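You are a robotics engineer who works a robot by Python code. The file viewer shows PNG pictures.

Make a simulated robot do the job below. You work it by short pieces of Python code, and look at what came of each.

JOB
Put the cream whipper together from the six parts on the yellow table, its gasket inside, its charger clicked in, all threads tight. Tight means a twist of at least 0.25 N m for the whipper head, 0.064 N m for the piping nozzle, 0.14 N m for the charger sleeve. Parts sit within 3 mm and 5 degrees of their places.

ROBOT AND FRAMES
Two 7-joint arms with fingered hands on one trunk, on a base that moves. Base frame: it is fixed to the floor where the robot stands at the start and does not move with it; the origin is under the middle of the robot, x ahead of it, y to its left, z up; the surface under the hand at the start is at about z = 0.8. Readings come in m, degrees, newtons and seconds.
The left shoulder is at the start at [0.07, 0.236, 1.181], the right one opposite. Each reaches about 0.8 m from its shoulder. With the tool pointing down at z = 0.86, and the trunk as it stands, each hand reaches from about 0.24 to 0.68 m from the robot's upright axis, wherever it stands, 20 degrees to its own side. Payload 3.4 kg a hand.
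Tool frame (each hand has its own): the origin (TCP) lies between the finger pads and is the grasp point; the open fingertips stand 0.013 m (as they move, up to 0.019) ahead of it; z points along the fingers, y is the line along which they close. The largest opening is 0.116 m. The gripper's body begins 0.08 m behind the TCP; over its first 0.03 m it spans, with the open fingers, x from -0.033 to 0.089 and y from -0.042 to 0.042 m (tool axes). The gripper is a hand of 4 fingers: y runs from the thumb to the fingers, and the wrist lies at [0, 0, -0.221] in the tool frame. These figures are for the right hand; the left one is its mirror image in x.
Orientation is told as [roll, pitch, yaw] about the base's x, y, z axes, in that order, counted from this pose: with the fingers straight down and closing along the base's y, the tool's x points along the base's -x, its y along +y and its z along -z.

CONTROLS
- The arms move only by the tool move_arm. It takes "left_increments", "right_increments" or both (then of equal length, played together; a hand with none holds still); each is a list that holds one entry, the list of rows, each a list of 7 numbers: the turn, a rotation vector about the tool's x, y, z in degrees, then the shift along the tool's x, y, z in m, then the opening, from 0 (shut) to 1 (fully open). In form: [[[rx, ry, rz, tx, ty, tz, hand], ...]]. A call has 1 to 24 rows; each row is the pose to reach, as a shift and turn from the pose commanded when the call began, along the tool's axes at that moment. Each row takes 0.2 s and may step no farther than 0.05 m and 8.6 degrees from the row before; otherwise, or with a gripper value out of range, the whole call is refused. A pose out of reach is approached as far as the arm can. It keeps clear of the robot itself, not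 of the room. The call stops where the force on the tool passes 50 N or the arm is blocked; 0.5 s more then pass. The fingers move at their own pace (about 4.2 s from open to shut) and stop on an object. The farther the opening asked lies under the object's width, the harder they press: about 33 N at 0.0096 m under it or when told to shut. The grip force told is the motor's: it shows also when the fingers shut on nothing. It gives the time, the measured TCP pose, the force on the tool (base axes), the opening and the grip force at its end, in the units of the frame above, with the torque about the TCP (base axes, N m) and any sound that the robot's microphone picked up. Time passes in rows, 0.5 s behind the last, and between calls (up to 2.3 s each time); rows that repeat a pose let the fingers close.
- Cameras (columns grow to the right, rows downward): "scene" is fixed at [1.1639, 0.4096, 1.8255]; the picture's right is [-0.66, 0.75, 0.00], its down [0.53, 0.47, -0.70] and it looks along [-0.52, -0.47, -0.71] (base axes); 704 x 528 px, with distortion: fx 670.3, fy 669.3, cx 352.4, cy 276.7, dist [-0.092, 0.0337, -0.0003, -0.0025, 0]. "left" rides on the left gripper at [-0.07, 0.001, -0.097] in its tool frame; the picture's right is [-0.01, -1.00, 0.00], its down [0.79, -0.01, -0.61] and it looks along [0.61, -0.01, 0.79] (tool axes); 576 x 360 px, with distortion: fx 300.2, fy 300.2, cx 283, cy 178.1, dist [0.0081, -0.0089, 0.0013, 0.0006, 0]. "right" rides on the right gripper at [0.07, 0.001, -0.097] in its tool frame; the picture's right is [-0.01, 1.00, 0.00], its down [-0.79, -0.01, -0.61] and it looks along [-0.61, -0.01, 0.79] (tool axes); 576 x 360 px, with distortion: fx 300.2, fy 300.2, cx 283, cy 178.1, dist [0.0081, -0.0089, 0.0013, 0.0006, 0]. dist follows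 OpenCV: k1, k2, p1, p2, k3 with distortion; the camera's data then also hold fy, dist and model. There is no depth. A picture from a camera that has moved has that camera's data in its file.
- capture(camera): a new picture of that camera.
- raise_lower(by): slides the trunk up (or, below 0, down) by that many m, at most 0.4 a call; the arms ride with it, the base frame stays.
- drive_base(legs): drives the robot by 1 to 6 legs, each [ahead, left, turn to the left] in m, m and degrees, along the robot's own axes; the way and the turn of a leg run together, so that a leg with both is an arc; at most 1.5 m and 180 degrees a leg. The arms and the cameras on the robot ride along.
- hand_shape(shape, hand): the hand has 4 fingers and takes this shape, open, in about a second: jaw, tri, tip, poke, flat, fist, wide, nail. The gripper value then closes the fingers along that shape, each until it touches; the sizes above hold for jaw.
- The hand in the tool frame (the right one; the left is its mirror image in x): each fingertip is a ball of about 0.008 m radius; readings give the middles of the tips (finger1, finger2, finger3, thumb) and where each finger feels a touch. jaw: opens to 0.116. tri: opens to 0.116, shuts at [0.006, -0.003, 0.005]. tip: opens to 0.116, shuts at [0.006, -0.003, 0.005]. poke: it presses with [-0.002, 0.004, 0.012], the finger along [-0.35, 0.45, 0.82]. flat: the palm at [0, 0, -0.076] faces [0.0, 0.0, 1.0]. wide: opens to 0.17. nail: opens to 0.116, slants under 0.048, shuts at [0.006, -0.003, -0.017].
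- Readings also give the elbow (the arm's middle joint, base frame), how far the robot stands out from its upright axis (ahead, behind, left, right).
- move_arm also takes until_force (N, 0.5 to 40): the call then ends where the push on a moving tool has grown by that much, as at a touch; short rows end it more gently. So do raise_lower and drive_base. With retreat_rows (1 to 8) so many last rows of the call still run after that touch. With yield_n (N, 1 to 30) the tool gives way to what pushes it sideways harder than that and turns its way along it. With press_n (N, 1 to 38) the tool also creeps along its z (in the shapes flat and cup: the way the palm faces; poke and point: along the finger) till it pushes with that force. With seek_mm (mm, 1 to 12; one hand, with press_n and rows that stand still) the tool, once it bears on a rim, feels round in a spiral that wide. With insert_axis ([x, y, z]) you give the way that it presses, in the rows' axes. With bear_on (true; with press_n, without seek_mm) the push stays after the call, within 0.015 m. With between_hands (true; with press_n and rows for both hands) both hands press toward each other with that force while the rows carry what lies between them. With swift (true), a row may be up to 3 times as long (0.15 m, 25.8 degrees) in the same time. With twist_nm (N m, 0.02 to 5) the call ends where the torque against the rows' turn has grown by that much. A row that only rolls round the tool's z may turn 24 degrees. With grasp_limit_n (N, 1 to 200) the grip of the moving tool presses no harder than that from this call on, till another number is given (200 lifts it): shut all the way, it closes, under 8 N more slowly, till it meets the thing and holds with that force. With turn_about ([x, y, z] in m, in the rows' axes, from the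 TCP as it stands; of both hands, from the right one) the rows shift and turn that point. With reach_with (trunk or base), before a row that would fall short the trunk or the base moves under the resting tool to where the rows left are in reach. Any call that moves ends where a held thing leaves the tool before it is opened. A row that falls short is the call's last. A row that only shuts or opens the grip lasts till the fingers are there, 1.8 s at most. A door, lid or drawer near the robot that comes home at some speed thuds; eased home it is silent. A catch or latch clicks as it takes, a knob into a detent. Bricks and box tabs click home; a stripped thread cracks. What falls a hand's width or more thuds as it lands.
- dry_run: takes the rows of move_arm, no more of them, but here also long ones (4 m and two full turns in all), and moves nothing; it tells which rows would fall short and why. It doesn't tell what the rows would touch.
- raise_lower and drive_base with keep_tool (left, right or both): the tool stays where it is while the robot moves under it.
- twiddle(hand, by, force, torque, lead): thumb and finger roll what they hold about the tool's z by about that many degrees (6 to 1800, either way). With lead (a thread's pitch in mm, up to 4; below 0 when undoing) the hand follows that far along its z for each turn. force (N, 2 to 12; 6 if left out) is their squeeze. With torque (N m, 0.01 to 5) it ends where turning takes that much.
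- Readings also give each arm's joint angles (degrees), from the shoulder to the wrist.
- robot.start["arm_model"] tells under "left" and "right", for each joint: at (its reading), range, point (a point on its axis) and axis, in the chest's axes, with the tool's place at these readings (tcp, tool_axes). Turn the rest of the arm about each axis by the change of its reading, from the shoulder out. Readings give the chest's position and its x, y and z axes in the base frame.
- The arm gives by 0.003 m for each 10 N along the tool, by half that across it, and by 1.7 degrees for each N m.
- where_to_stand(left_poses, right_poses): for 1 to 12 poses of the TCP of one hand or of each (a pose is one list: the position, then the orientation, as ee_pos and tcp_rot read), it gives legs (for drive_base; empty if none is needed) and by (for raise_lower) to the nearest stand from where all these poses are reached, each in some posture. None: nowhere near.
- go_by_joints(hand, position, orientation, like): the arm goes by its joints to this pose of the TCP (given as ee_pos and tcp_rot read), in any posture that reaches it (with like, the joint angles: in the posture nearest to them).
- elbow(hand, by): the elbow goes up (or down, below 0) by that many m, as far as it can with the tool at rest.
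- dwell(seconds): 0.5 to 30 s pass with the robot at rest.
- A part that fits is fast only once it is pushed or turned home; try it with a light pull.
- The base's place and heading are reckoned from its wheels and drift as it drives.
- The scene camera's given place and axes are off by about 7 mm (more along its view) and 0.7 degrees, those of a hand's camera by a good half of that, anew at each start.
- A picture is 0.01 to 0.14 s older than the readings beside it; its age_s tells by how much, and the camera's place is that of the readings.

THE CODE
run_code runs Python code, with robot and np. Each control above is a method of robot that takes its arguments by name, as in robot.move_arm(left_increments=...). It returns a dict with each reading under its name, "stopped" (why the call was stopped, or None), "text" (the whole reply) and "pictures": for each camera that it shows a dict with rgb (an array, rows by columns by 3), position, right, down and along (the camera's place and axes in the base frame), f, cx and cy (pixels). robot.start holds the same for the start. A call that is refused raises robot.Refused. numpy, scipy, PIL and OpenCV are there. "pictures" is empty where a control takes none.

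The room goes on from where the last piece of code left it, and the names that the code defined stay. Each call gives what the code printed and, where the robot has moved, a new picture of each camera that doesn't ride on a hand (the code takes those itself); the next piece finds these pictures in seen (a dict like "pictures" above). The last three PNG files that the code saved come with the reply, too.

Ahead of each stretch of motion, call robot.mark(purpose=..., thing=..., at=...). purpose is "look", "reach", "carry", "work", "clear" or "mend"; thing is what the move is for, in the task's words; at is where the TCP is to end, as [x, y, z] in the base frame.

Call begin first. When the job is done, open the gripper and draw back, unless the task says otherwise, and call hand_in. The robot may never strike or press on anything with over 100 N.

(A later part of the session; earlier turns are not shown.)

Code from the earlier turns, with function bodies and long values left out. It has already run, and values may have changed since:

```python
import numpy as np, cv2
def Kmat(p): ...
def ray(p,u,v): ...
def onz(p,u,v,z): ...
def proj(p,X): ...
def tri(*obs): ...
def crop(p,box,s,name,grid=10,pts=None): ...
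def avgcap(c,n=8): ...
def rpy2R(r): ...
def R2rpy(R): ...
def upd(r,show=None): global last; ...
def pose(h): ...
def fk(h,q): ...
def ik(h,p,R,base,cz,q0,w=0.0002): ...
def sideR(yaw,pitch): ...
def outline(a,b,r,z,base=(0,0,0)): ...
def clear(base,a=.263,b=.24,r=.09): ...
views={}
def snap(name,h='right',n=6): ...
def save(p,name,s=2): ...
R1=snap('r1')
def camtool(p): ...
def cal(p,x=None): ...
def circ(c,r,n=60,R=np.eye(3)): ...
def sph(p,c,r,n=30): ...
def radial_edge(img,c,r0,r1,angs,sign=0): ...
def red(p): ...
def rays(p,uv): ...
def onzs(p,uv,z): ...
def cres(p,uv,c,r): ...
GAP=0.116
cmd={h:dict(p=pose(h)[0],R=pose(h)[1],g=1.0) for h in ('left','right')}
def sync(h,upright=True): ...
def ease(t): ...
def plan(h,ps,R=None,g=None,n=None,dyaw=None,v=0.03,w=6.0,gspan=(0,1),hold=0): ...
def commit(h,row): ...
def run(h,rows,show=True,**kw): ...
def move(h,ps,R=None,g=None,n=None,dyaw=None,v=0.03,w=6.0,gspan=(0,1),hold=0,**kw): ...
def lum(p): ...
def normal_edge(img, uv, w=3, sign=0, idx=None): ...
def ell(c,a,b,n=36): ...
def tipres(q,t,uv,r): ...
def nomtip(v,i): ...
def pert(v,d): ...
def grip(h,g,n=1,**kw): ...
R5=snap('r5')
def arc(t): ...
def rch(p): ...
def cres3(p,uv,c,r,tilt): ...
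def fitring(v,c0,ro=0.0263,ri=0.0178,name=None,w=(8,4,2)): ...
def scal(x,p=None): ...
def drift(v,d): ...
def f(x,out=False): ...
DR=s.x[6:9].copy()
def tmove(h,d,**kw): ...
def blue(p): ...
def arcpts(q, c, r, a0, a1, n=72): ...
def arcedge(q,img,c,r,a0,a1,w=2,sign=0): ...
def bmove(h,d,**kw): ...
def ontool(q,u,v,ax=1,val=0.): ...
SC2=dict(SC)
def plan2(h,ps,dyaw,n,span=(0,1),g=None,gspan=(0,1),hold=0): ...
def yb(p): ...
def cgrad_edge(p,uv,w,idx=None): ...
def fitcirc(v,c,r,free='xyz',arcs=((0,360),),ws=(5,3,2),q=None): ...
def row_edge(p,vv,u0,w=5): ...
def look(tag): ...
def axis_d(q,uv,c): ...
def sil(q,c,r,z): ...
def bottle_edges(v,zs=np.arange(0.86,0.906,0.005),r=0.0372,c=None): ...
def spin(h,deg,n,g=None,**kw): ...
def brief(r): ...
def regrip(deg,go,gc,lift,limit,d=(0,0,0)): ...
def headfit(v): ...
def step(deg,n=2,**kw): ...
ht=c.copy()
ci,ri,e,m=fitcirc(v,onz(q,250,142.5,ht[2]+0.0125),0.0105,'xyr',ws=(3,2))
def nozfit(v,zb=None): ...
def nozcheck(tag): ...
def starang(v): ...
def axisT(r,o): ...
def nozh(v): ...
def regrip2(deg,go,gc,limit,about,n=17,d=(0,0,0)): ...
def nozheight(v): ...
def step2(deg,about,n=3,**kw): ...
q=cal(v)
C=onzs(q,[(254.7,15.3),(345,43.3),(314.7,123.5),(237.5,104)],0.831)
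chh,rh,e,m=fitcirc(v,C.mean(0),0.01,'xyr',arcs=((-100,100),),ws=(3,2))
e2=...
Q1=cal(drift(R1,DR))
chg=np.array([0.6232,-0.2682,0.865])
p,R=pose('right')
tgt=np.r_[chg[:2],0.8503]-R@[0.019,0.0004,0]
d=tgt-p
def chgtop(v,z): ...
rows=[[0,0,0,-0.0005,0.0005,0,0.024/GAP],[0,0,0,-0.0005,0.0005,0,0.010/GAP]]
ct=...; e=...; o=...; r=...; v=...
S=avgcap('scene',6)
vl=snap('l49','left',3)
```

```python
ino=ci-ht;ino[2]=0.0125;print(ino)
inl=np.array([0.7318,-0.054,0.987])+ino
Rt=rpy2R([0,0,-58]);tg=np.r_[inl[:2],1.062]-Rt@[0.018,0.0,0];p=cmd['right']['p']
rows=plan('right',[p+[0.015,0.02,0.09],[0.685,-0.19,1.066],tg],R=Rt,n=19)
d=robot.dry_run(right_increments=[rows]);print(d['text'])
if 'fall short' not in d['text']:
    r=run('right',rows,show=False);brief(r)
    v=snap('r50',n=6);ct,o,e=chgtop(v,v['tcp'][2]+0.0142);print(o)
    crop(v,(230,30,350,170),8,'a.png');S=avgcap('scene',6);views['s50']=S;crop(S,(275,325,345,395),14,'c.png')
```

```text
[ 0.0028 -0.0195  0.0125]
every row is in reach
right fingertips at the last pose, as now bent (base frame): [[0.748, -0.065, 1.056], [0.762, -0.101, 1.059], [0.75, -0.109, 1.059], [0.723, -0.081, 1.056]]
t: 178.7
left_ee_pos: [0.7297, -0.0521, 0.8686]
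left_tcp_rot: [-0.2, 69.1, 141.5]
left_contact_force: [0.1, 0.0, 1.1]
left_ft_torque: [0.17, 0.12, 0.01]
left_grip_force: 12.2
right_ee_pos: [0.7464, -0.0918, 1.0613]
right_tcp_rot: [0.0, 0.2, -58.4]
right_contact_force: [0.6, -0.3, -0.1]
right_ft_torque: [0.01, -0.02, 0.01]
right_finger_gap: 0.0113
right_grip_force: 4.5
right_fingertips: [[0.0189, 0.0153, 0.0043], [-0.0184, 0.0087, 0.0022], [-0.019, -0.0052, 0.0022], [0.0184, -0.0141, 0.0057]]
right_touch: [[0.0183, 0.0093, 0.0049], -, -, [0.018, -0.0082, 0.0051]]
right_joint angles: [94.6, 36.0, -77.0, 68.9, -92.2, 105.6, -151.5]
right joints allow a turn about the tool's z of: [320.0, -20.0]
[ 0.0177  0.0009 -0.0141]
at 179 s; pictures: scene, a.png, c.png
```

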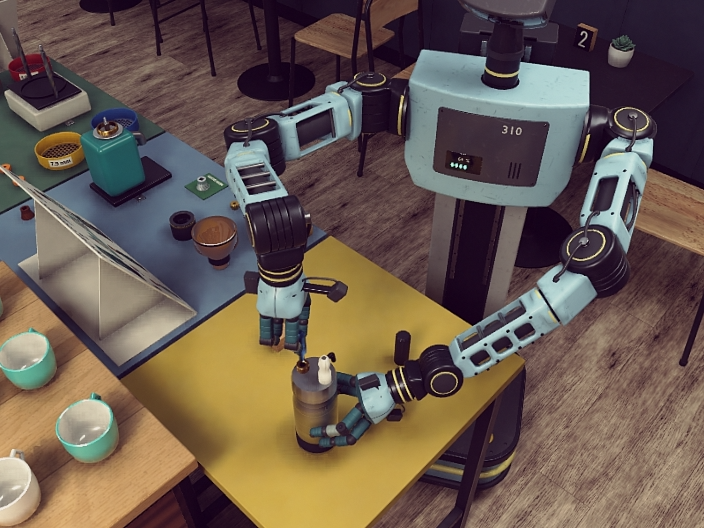

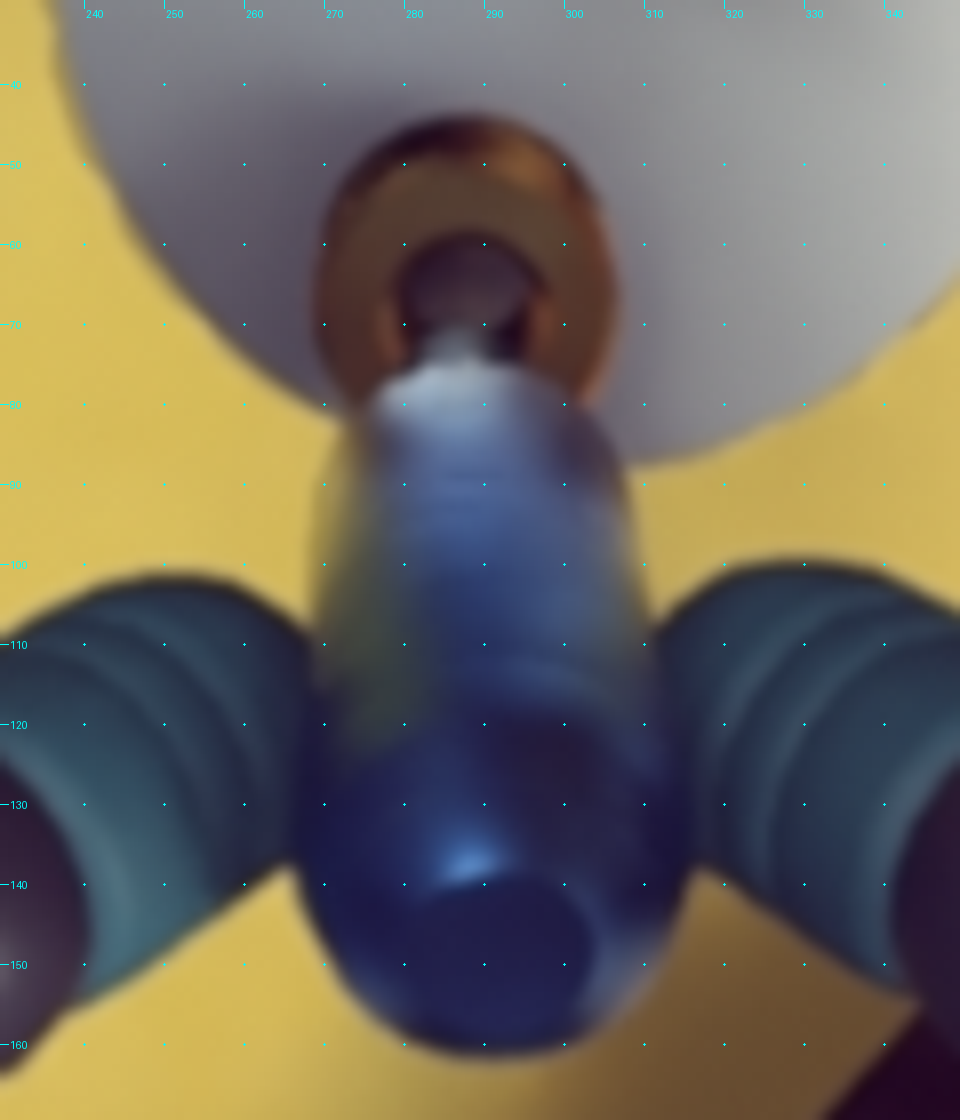

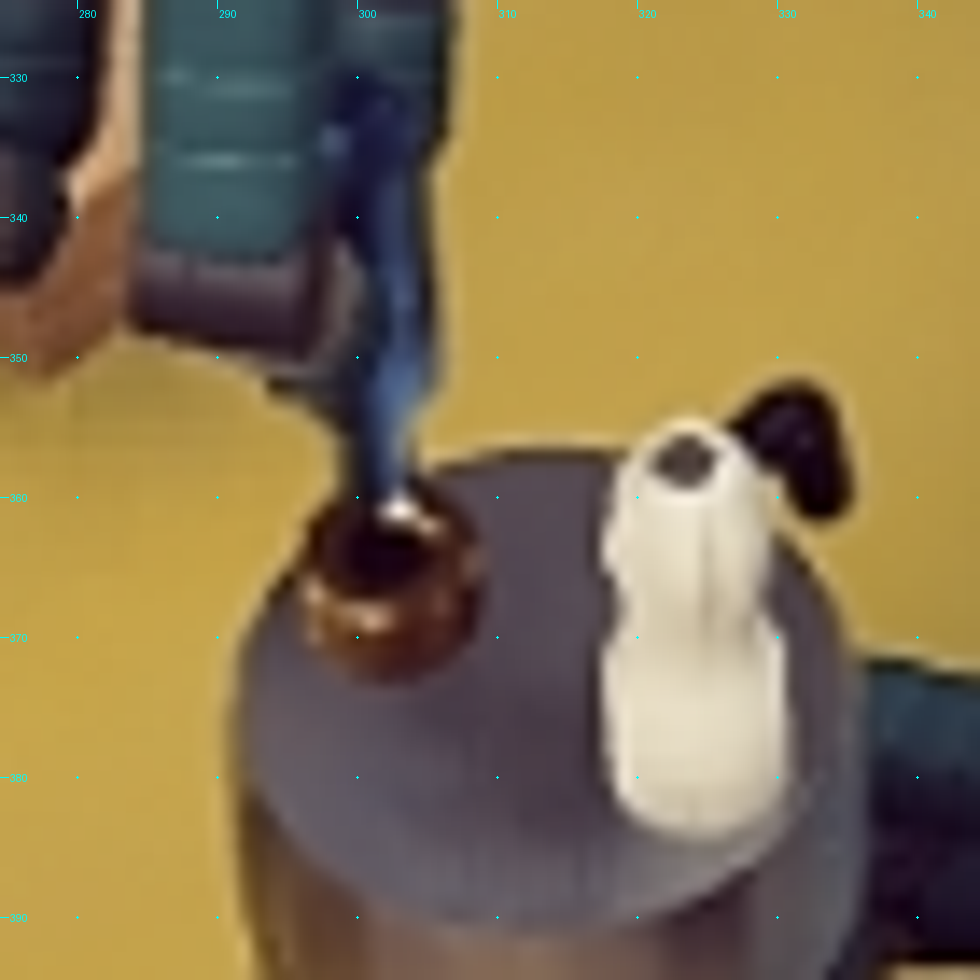

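```python
v=views['r50'];q=cal(v)
ci2,ri2,e,m=fitcirc(v,onz(q,287.8,68.5,0.9995),0.0055,'xyr',arcs=((-80,80),),ws=(2,2));oi=v['R'].T@(ci2-v['tcp']);print(ci2,ri2,oi)
v49=views['r49'];nk=onz(cal(v49),286.8,70.3,v49['tcp'][2]-0.050);on=v49['R'].T@(nk-v49['tcp'])-[0.0044,0,0];print(on)
dd=np.clip((oi-on)[:2],-0.001,0.001);dd[0]=(dd[0]+0.00025)/2;print(dd)
r=tmove('right',[[dd[0],dd[1],0.005],[dd[0],dd[1],0.024]],n=12,until_force=2.0,show=False);brief(r)
v=snap('r51',n=4);ct,o,e=chgtop(v,v['tcp'][2]+0.0142);print(o)
crop(v,(230,30,350,170),8,'a.png');S=avgcap('scene',6);views['s51']=S;crop(S,(275,325,345,395),14,'c.png')
```

```text
[ 0.7361 -0.0745  0.9995] 0.005450415805023901 [0.02   0.0003 0.0619]
[ 0.0187 -0.0005  0.05  ]
[0.0006 0.0008]
stopped: stopped in row 10 (right hand): the force on the tool changed by as much as was asked; the commanded pose now lies on the row's line, as far along as the tool got
t: 181.1
left_ee_pos: [0.7295, -0.0519, 0.8687]
left_tcp_rot: [-0.3, 68.8, 141.3]
left_contact_force: [0.5, 0.5, 2.0]
left_ft_torque: [0.1, 0.11, -0.01]
left_grip_force: 12.5
right_ee_pos: [0.7455, -0.0891, 1.0441]
right_tcp_rot: [0.0, 0.2, -58.4]
right_contact_force: [0.0, -0.3, -2.7]
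right_ft_torque: [-0.06, 0.0, 0.03]
right_finger_gap: 0.0113
right_grip_force: 4.9
right_fingertips: [[0.0189, 0.0153, 0.0043], [-0.0184, 0.0087, 0.0022], [-0.019, -0.0052, 0.0022], [0.0184, -0.0149, 0.0049]]
right_touch: [[0.0199, 0.0091, 0.0042], -, -, [0.0178, -0.0094, 0.0046]]
right_joint angles: [92.9, 36.5, -77.4, 70.0, -92.8, 103.9, -151.0]
right joints allow a turn about the tool's z of: [320.0, -20.0]
stopped in row 10 (right hand): the force on the tool changed by as much as was asked; the commanded pose now lies on the row's line, as far along as the tool got
[ 0.0177  0.0006 -0.0141]
at 181 s; pictures: scene, a.png, c.png
```

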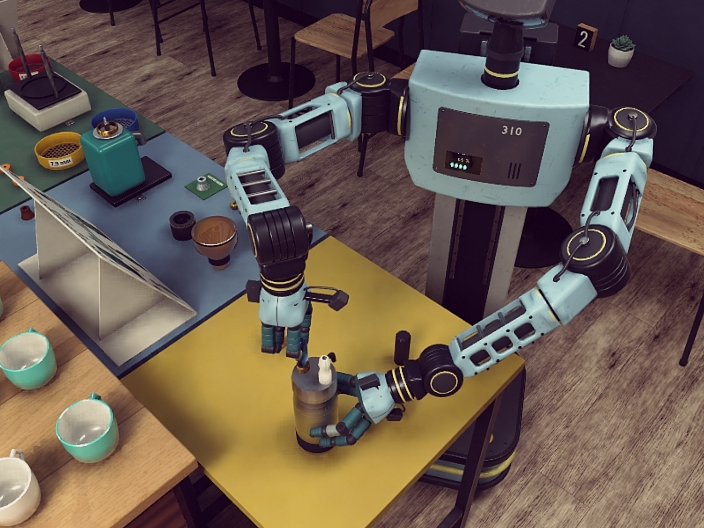

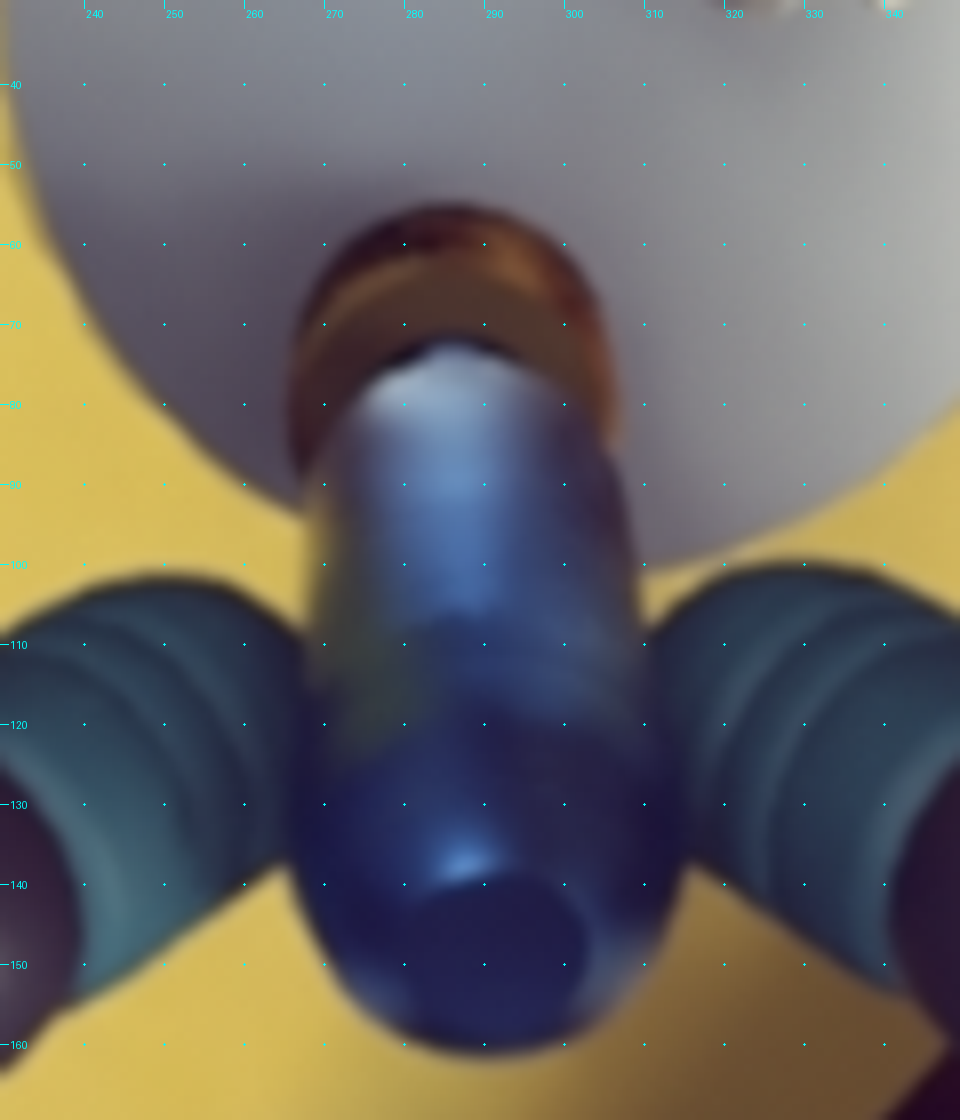

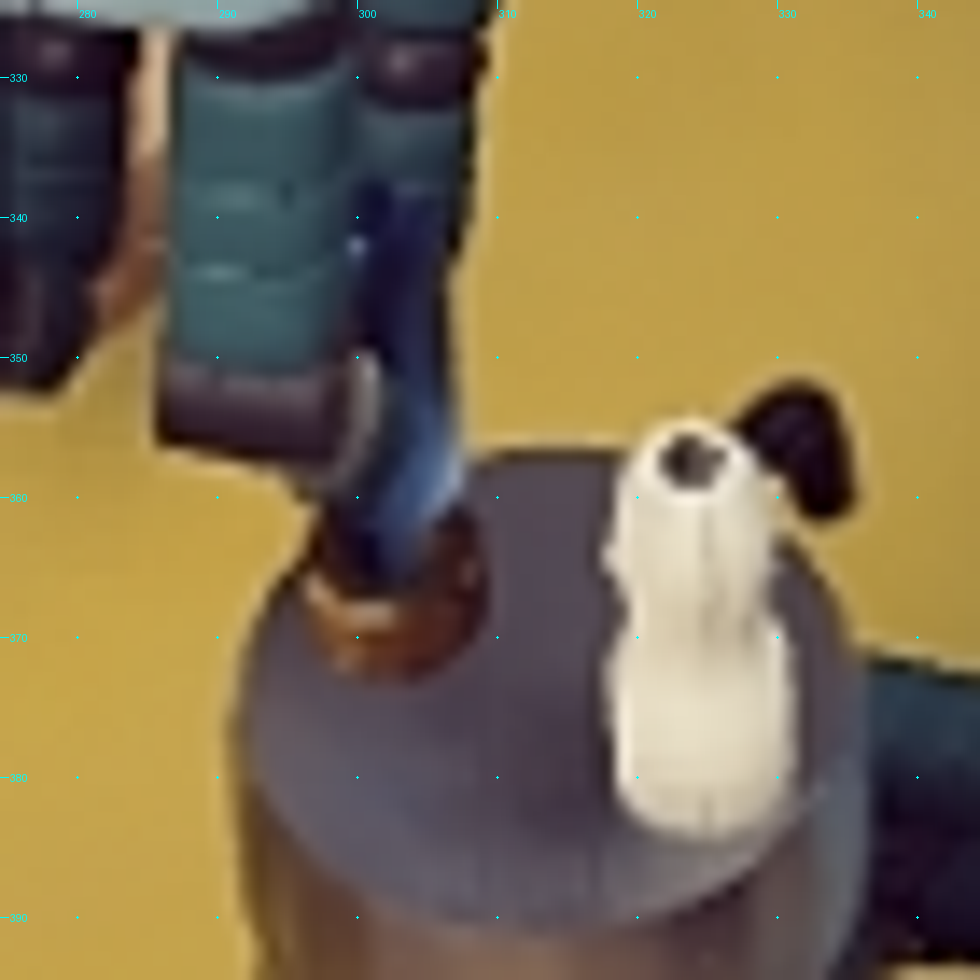

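```python
robot.mark(purpose='work',thing='charger',at=[0.7455,-0.0891,1.038])
rows=[[0,0,0,0,0,0,0.0]]+[[0,0,0,-0.0002,-0.0003,0.0015*i,0.0] for i in range(1,9)]
r=run('right',rows,grasp_limit_n=22,until_force=14,show=False);brief(r)
v=snap('r52',n=4);ct,o,e=chgtop(v,v['tcp'][2]+0.0142);print(o)
crop(v,(230,30,350,170),8,'a.png');S=avgcap('scene',6);views['s52']=S;crop(S,(275,325,345,395),14,'c.png')
```

```text
t: 183.8
left_ee_pos: [0.7293, -0.0522, 0.8687]
left_tcp_rot: [-0.4, 68.8, 141.2]
left_contact_force: [0.7, 1.7, 0.4]
left_ft_torque: [0.12, 0.09, 0.0]
left_grip_force: 12.7
right_ee_pos: [0.7442, -0.0878, 1.0376]
right_tcp_rot: [0.3, 0.5, -58.4]
right_contact_force: [0.3, -0.6, 8.8]
right_ft_torque: [0.11, 0.11, 0.01]
right_finger_gap: 0.0107
right_grip_force: 21.9
right_fingertips: [[0.0193, 0.0144, 0.0039], [-0.0187, 0.0055, 0.0013], [-0.0186, -0.0042, 0.001], [0.0176, -0.0129, 0.0035]]
right_touch: [[0.019, 0.0095, 0.0035], -, -, [0.0177, -0.0076, 0.0041]]
right_joint angles: [91.9, 36.8, -77.5, 70.6, -93.0, 102.8, -150.9]
right joints allow a turn about the tool's z of: [320.0, -20.0]
heard: snap
[ 0.0176  0.0012 -0.014 ]
at 184 s; pictures: scene, a.png, c.png
```

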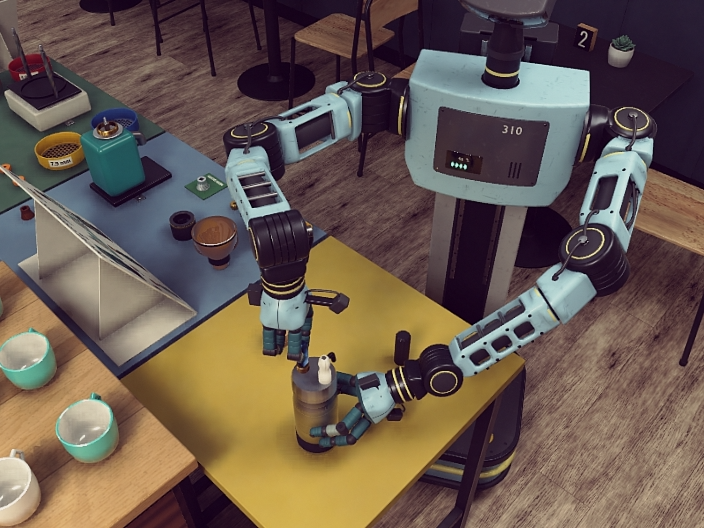

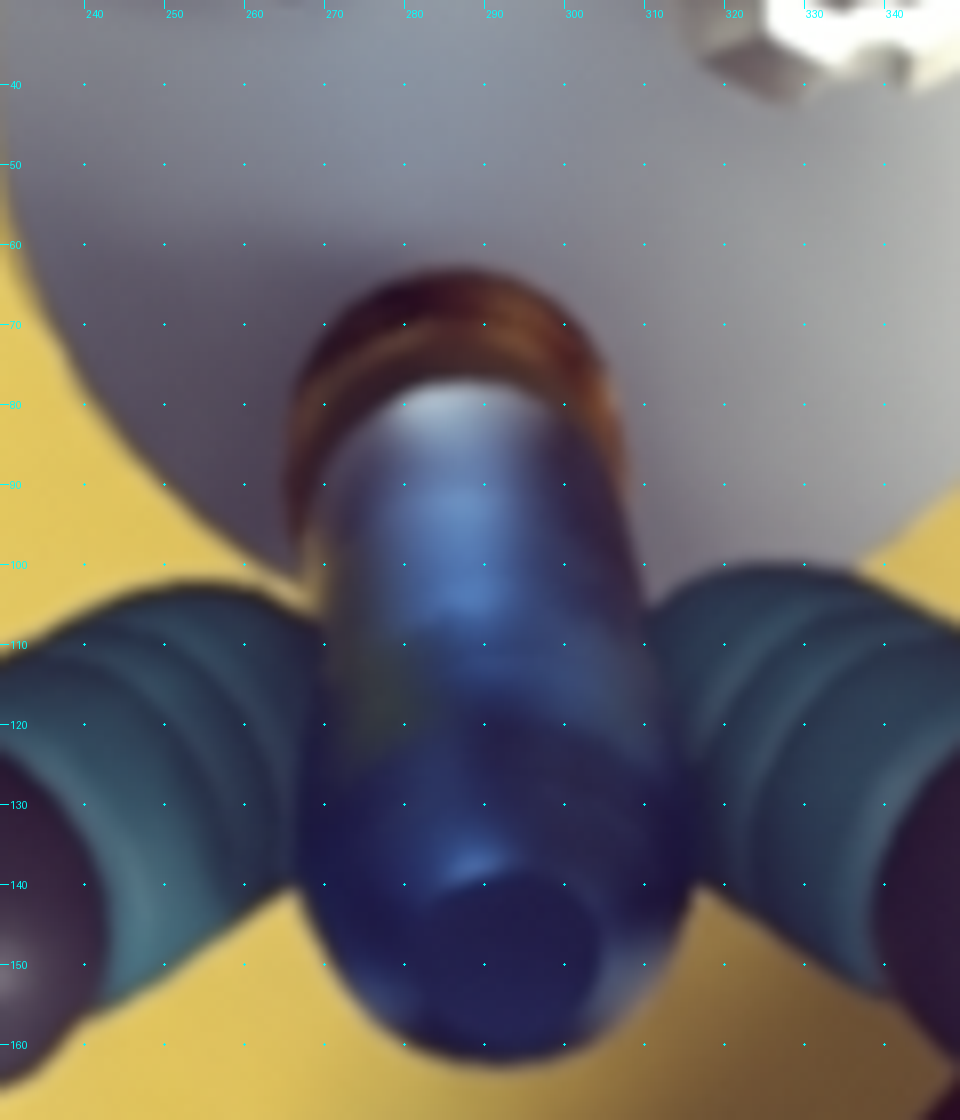

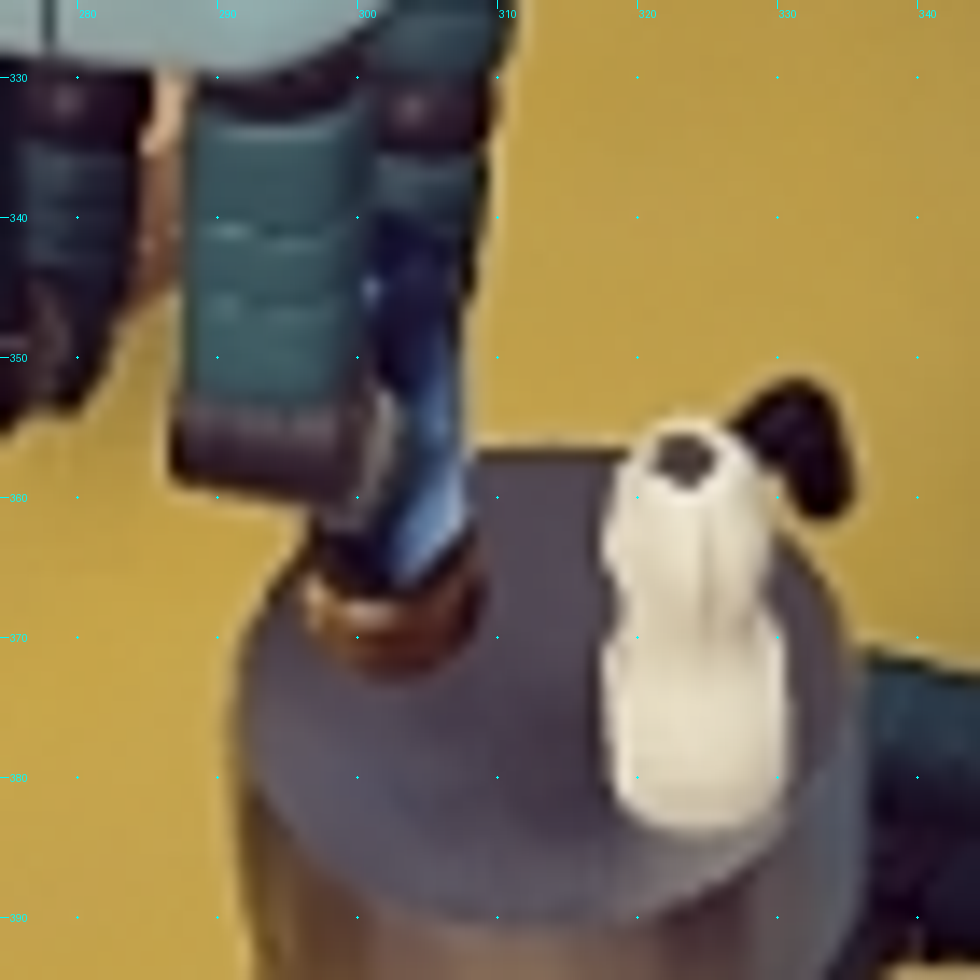

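```python
rows=[[0,0,0,-0.0005*i/4,0,-0.0068*i/4,0.0] for i in range(1,5)];rows+=[rows[-1]]*2
r=run('right',rows,show=False);brief(r)
v=snap('r53',n=4);ct,o,e=chgtop(v,v['tcp'][2]+0.0142);print(o)
crop(v,(230,30,350,170),8,'a.png');S=avgcap('scene',6);views['s53']=S;crop(S,(275,325,345,395),14,'c.png')
```

```text
t: 185.3
left_ee_pos: [0.7299, -0.0518, 0.869]
left_tcp_rot: [-0.3, 68.8, 141.6]
left_contact_force: [-1.7, -0.3, 0.6]
left_mean force: [-0.77, 0.22, 1.12]
left_ft_torque: [0.06, 0.05, -0.02]
left_grip_force: 12.9
right_ee_pos: [0.7451, -0.0879, 1.0394]
right_tcp_rot: [0.2, 0.1, -58.3]
right_contact_force: [-0.4, 0.2, -5.3]
right_mean force: [-0.12, 0.45, -3.99]
right_ft_torque: [-0.05, -0.08, -0.01]
right_finger_gap: 0.0106
right_grip_force: 22.1
right_fingertips: [[0.0193, 0.0144, 0.0039], [-0.0187, 0.0055, 0.0013], [-0.0186, -0.0042, 0.001], [0.0176, -0.0129, 0.0035]]
right_touch: [[0.019, 0.0095, 0.0041], -, -, [0.0177, -0.0083, 0.004]]
right_joint angles: [92.3, 36.9, -77.6, 70.9, -93.0, 103.3, -150.6]
right joints allow a turn about the tool's z of: [320.0, -20.0]
[ 0.0174  0.0008 -0.0142]
at 185 s; pictures: scene, a.png, c.png
```

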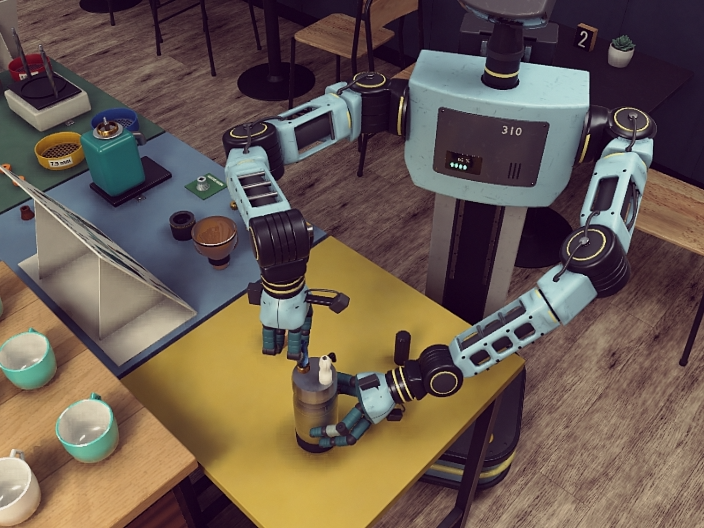

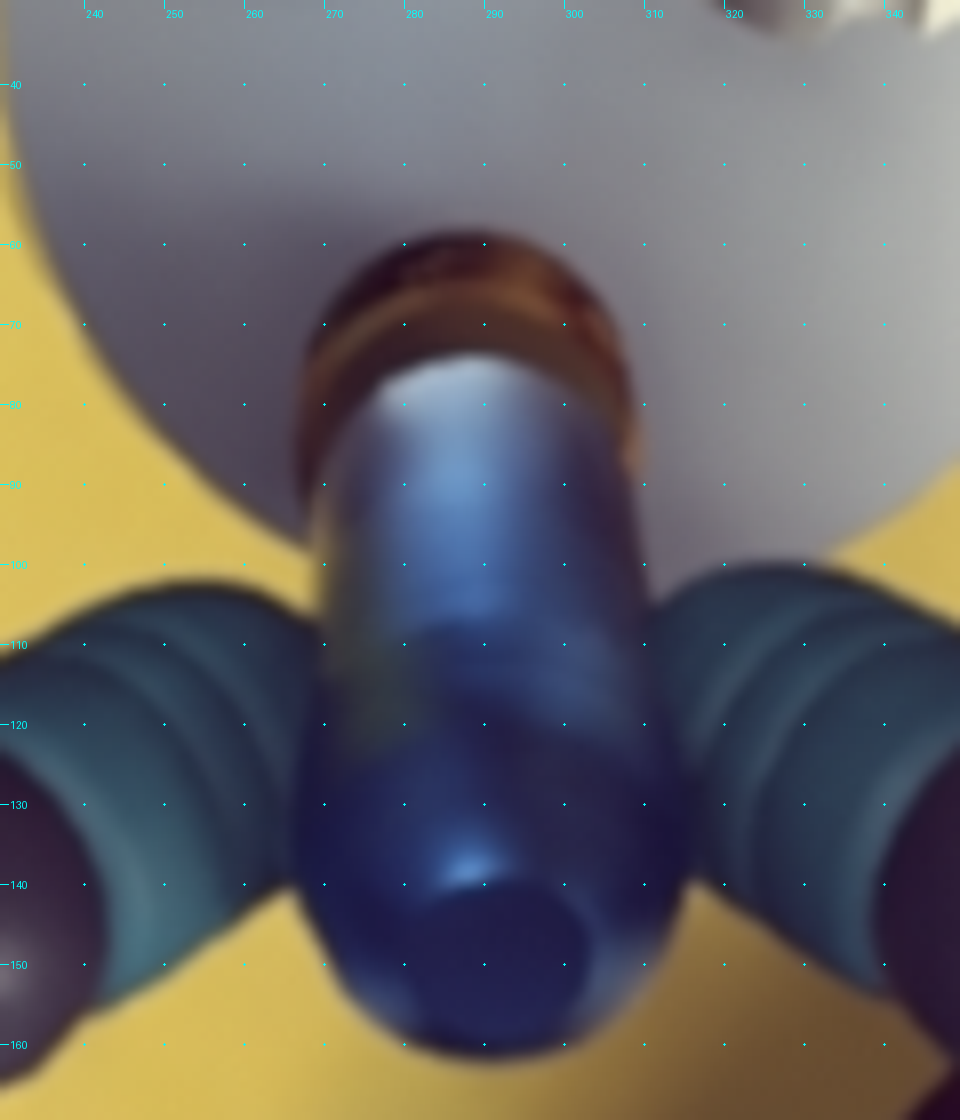

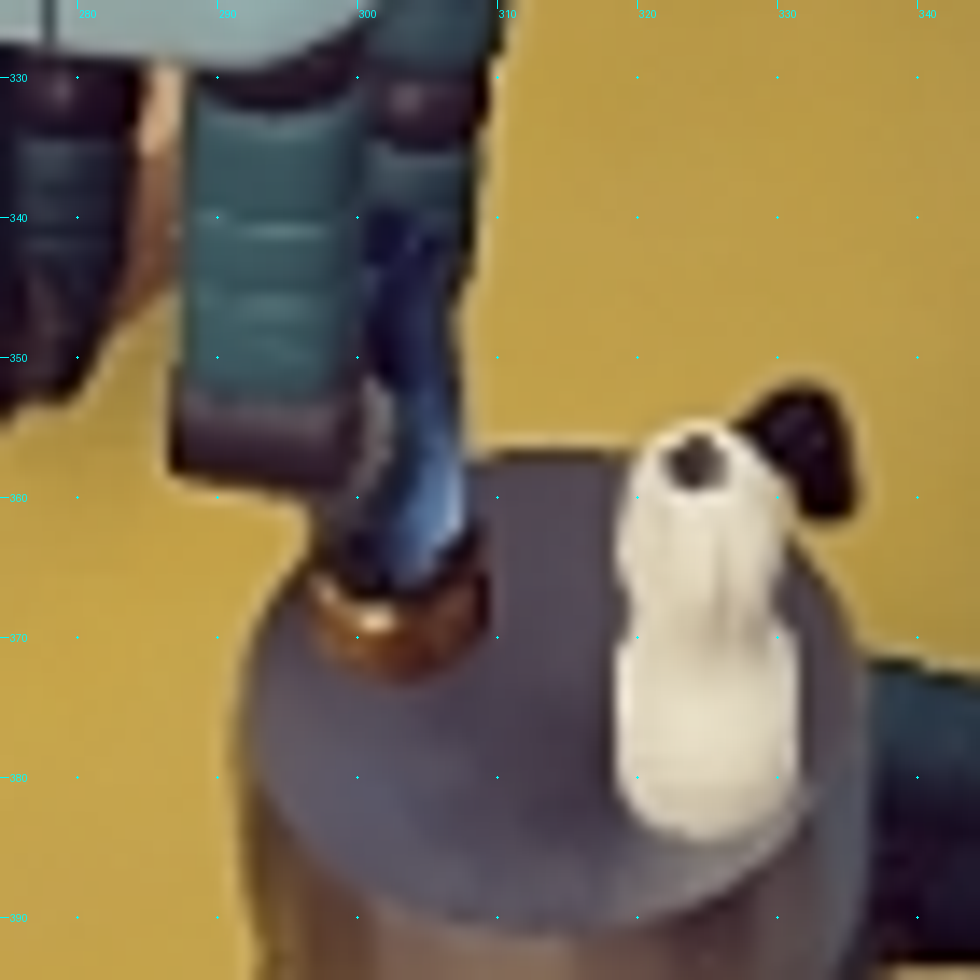

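```python
robot.mark(purpose='clear',thing='charger',at=[0.745,-0.088,1.085])
go=0.029/GAP
rows=[[0,0,0,0,0,0.0013,0.012/GAP],[0,0,0,0,0,0.0013,go]]+[[0,0,0,0,0,0.0013-0.047*ease(i/4),go] for i in range(1,5)]
r=run('right',rows,show=False);brief(r)
v=snap('r54',n=6);q=cal(v)
c,_,e0,m=fitcirc(v,np.r_[ht[:2],0.987],0.0344,'xy',arcs=((60,150),(210,300)));print('head',c,m,'inlet',c+ino)
ci3,ri3,e1,m=fitcirc(v,np.r_[(c+ino)[:2],0.987],0.0107,'xyr',arcs=((-80,80),));print('inlet base',ci3,ri3)
ct,o,e=chgtop(v,1.053);print('charger top',ct)
crop(v,(230,10,350,150),8,'a.png',pts=np.r_[e0,e1,e]);S=avgcap('scene',6);views['s54']=S;crop(S,(275,325,345,395),14,'c.png',pts=proj(SC2,[[*ci3[:2],z] for z in (0.987,1.0,1.02,1.053)]))
Q5=cal(drift(R5,DR));print(fitcirc(R5,[0.4979,-0.0529,0.8755],0.0135,'xyr',q=Q5,ws=(3,2))[:2])
v7=views['r7'];print(fitcirc(v7,[0.4979,-0.0535,0.8005],0.0135,'xyr',arcs=((-80,80),),ws=(5,3,2))[:2])
```

```text
t: 187.6
left_ee_pos: [0.7296, -0.0522, 0.8687]
left_tcp_rot: [-0.3, 68.8, 141.4]
left_contact_force: [0.4, 0.6, 1.6]
left_ft_torque: [0.12, 0.17, -0.01]
left_grip_force: 13.4
right_ee_pos: [0.7442, -0.089, 1.0864]
right_tcp_rot: [0.2, 0.2, -58.3]
right_contact_force: [0.1, 1.0, 0.5]
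right_ft_torque: [0.01, 0.0, 0.02]
right_finger_gap: 0.0298
right_grip_force: 0.0
right_fingertips: [[0.0187, 0.0225, 0.0037], [-0.0181, 0.0222, 0.0035], [-0.0192, -0.0219, 0.0042], [0.0187, -0.0228, 0.0053]]
right_joint angles: [97.9, 34.9, -77.9, 66.9, -90.5, 107.3, -151.8]
right joints allow a turn about the tool's z of: [320.0, -20.0]
head [ 0.7313 -0.0544  0.987 ] 0.13882453509914475 inlet [ 0.7341 -0.0739  0.9995]
inlet base [ 0.7356 -0.0746  0.987 ] 0.01024699968385827
charger top [ 0.7363 -0.074   1.053 ]
(array([ 0.4986, -0.0532,  0.8755]), np.float64(0.010854775660467266))
(array([ 0.4982, -0.0528,  0.8005]), np.float64(0.01411094041146534))
at 188 s; pictures: scene, a.png, c.png
```

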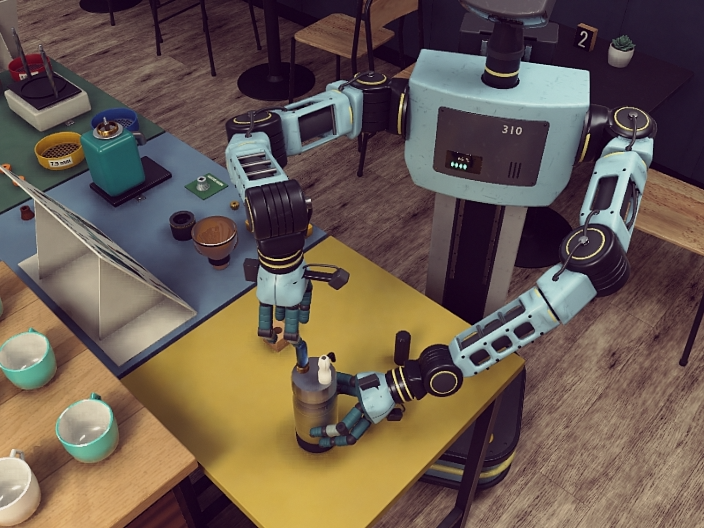

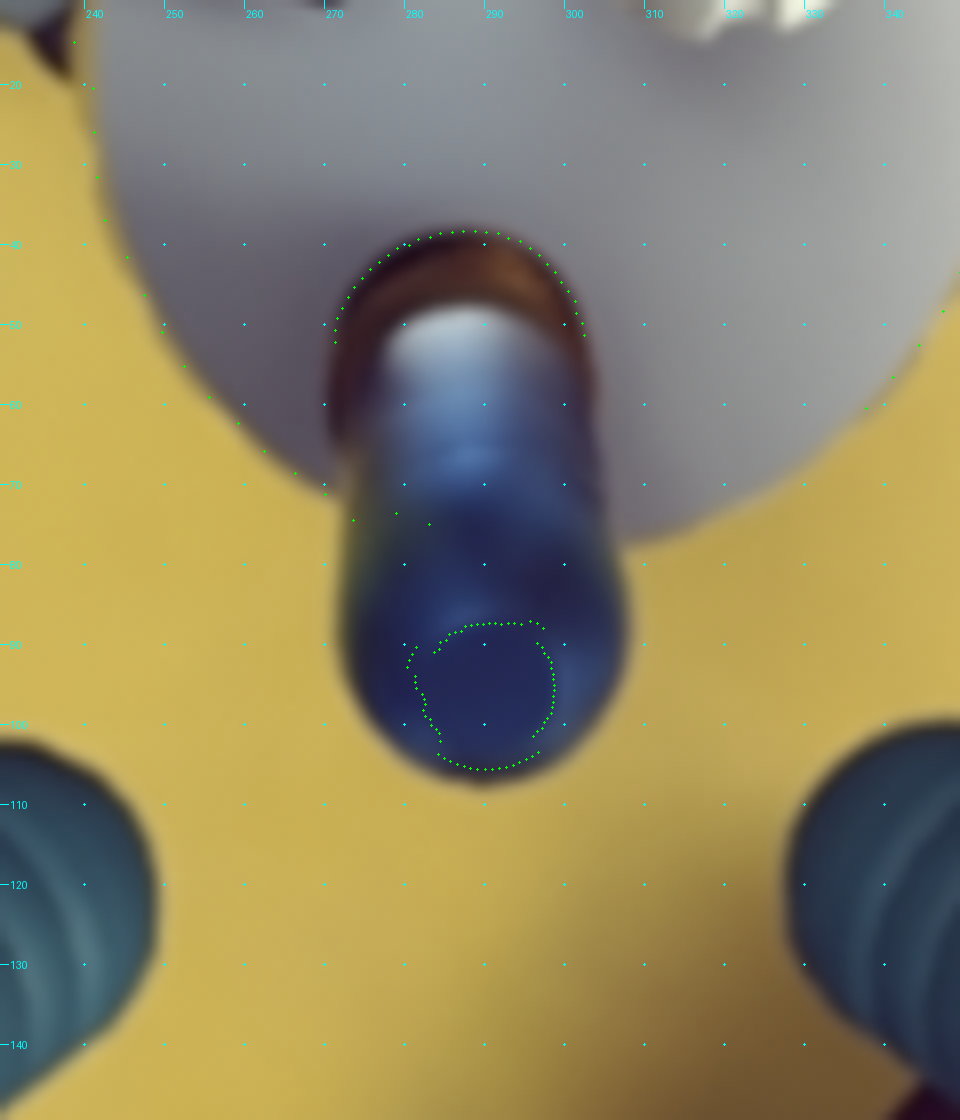

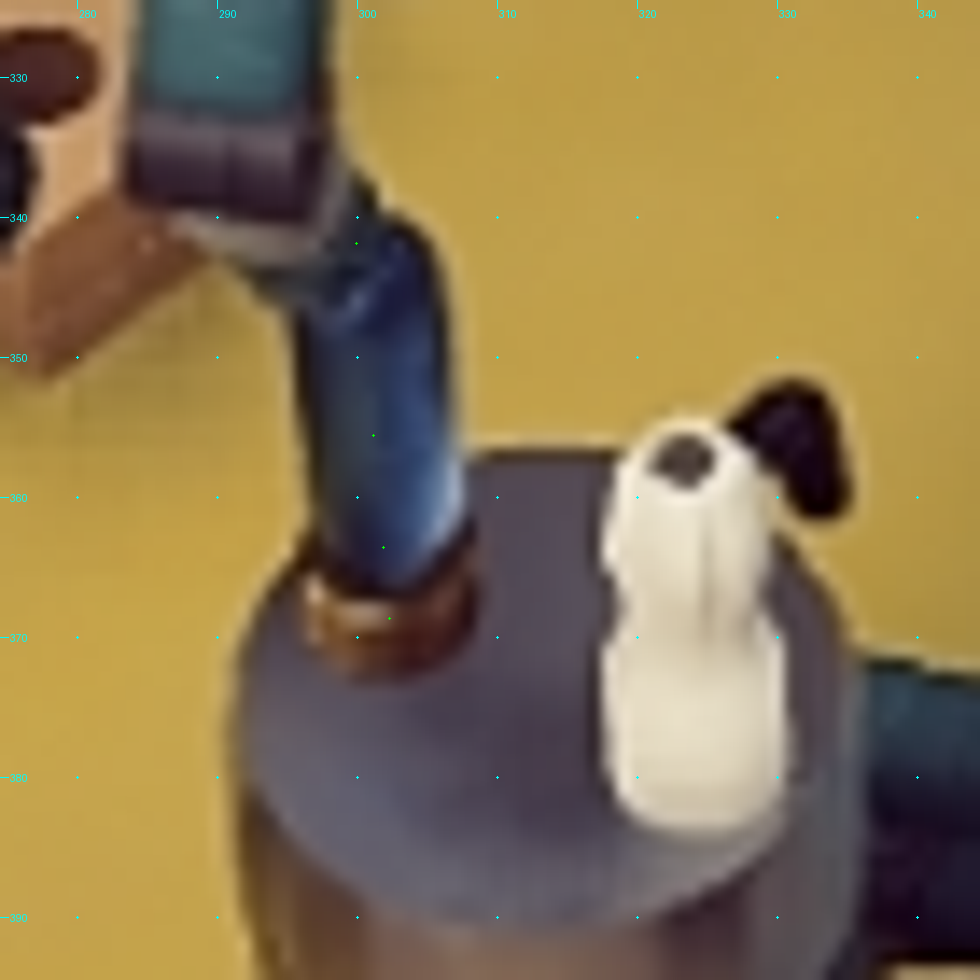

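```python
rows=plan('right',[[0.68,-0.11,1.085],[0.54,-0.09,1.0],[0.501,-0.059,0.935],[0.498,-0.0535,0.902]],R=rpy2R([0,0,-22]),g=0.027/GAP,n=14)
d=robot.dry_run(right_increments=[rows+[rows[-1][:5]+[rows[-1][5]+0.032,rows[-1][6]]]]);print(d['text'])
if 'fall short' not in d['text']:
    robot.mark(purpose='reach',thing='charger sleeve',at=[0.498,-0.0535,0.871])
    r=run('right',rows,show=False);brief(r)
    v=snap('r55');crop(v,(210,30,370,200),6,'a.png');S=avgcap('scene',6);views['s55']=S;crop(S,(350,270,470,400),8,'c.png')
```

```text
every row is in reach
right fingertips at the last pose, as now bent (base frame): [[0.489, -0.026, 0.867], [0.524, -0.04, 0.867], [0.508, -0.081, 0.867], [0.473, -0.068, 0.866]]
t: 190.8
left_ee_pos: [0.7293, -0.0521, 0.8688]
left_tcp_rot: [-0.3, 68.8, 141.5]
left_contact_force: [0.9, -0.2, 0.8]
left_ft_torque: [0.16, 0.11, -0.05]
left_grip_force: 13.5
right_ee_pos: [0.4982, -0.0539, 0.9028]
right_tcp_rot: [-0.1, -0.1, -21.9]
right_contact_force: [-0.5, -0.3, 0.6]
right_ft_torque: [-0.03, -0.01, 0.0]
right_finger_gap: 0.0282
right_grip_force: 0.1
right_fingertips: [[0.0189, 0.0215, 0.0054], [-0.0181, 0.0222, 0.0035], [-0.0192, -0.0219, 0.0042], [0.019, -0.0217, 0.0056]]
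right_joint angles: [82.1, 40.1, -92.0, 121.9, -99.0, 87.3, -138.8]
right joints allow a turn about the tool's z of: [320.0, -30.0]
at 191 s; pictures: scene, a.png, c.png
```

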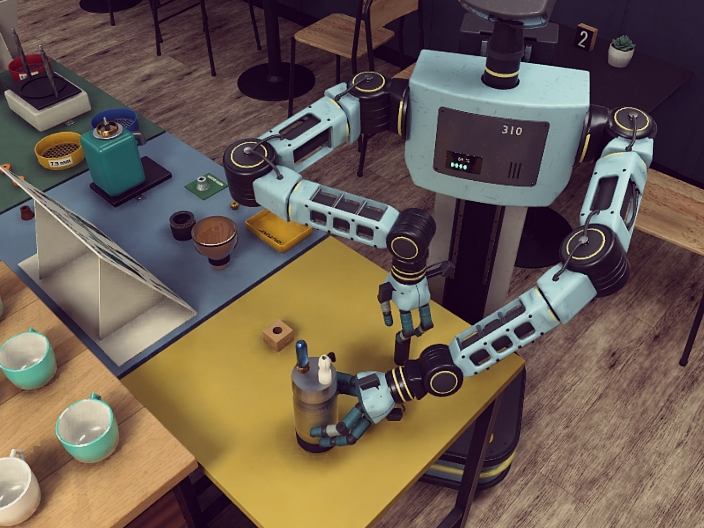

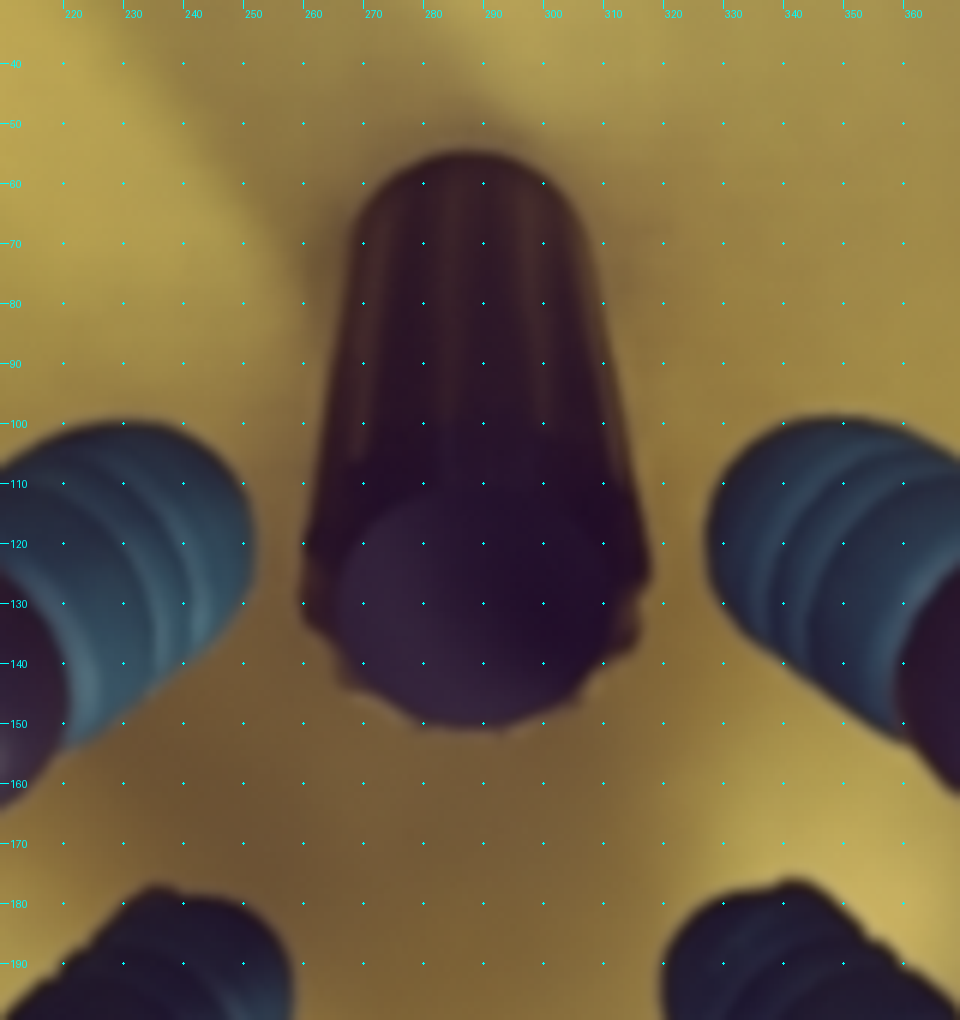

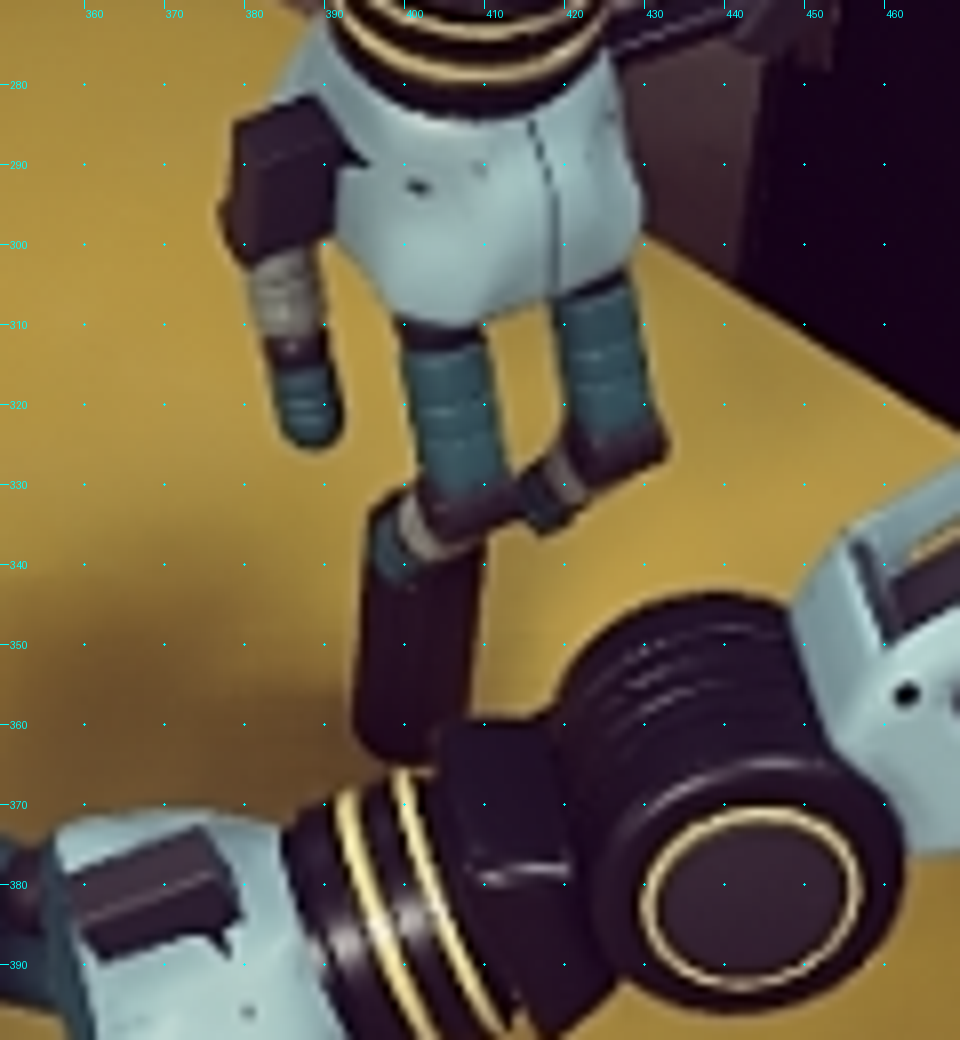

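```python
v=views['r55'];q=cal(v)
cb,rb,e,m=fitcirc(v,[0.4982,-0.053,0.8005],0.014,'xyr',arcs=((-80,80),),ws=(4,2,2));print(cb,rb)
cb=fitcirc(v,cb,0.0139,'xy',arcs=((-80,80),),ws=(2,2))[0];print(cb)
for z in (0.874,0.876,0.878): print(onz(q,288.7,131.5,z))
p,R=pose('right');tgt=np.r_[cb[:2],0.8705]-R@[0.0188,0.0004,0];d=tgt-p;print(d)
r=bmove('right',[[d[0]*0.7,d[1]*0.7,-0.003],[d[0],d[1],-0.012],d],g=0.038/GAP,n=7,gspan=(0,0.4),show=False);brief(r)
def slv(v,L=0.070,x=0.019):
    q=cal(v);cb,rb,e,m=fitcirc(v,v['tcp']+v['R']@[x,0.0004,L],0.0139,'xy',arcs=((-70,70),),ws=(5,3,2))
    ct,rt,e2,m=fitcirc(v,v['tcp']+v['R']@[x,0.0004,L-0.0755],0.0113,'xy',arcs=((135,225),),ws=(5,3,2))
    return v['R'].T@(cb-v['tcp']),v['R'].T@(ct-v['tcp']),np.r_[e,e2]
v=snap('r56',n=4);b,t,e=slv(v,v['tcp'][2]-0.8005);print(b,t);crop(v,(210,10,370,180),6,'a.png',pts=e)
```

```text
[ 0.4963 -0.0532  0.8005] 0.014009000816672902
[ 0.4962 -0.0531  0.8005]
[ 0.4976 -0.0535  0.874 ]
[ 0.4966 -0.0531  0.876 ]
[ 0.4956 -0.0527  0.878 ]
[ 0.0153 -0.0066 -0.0323]
t: 192.7
left_ee_pos: [0.7293, -0.0521, 0.8688]
left_tcp_rot: [-0.3, 68.8, 141.5]
left_contact_force: [0.1, -0.5, 0.5]
left_ft_torque: [0.1, 0.15, -0.02]
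left_grip_force: 13.8
right_ee_pos: [0.5141, -0.0594, 0.8706]
right_tcp_rot: [-0.1, 0.1, -22.0]
right_contact_force: [0.0, 0.7, 0.2]
right_ft_torque: [-0.01, 0.0, 0.01]
right_finger_gap: 0.0385
right_grip_force: 0.3
right_fingertips: [[0.0189, 0.0266, 0.0043], [-0.0189, 0.0266, 0.0054], [-0.0184, -0.027, 0.0038], [0.0197, -0.0269, 0.0053]]
right_joint angles: [79.1, 41.3, -94.5, 119.0, -103.0, 83.9, -142.2]
right joints allow a turn about the tool's z of: [330.0, -30.0]
[ 0.0176 -0.0009  0.0701] [ 0.0173 -0.0007 -0.0054]
at 193 s; pictures: scene, a.png
```

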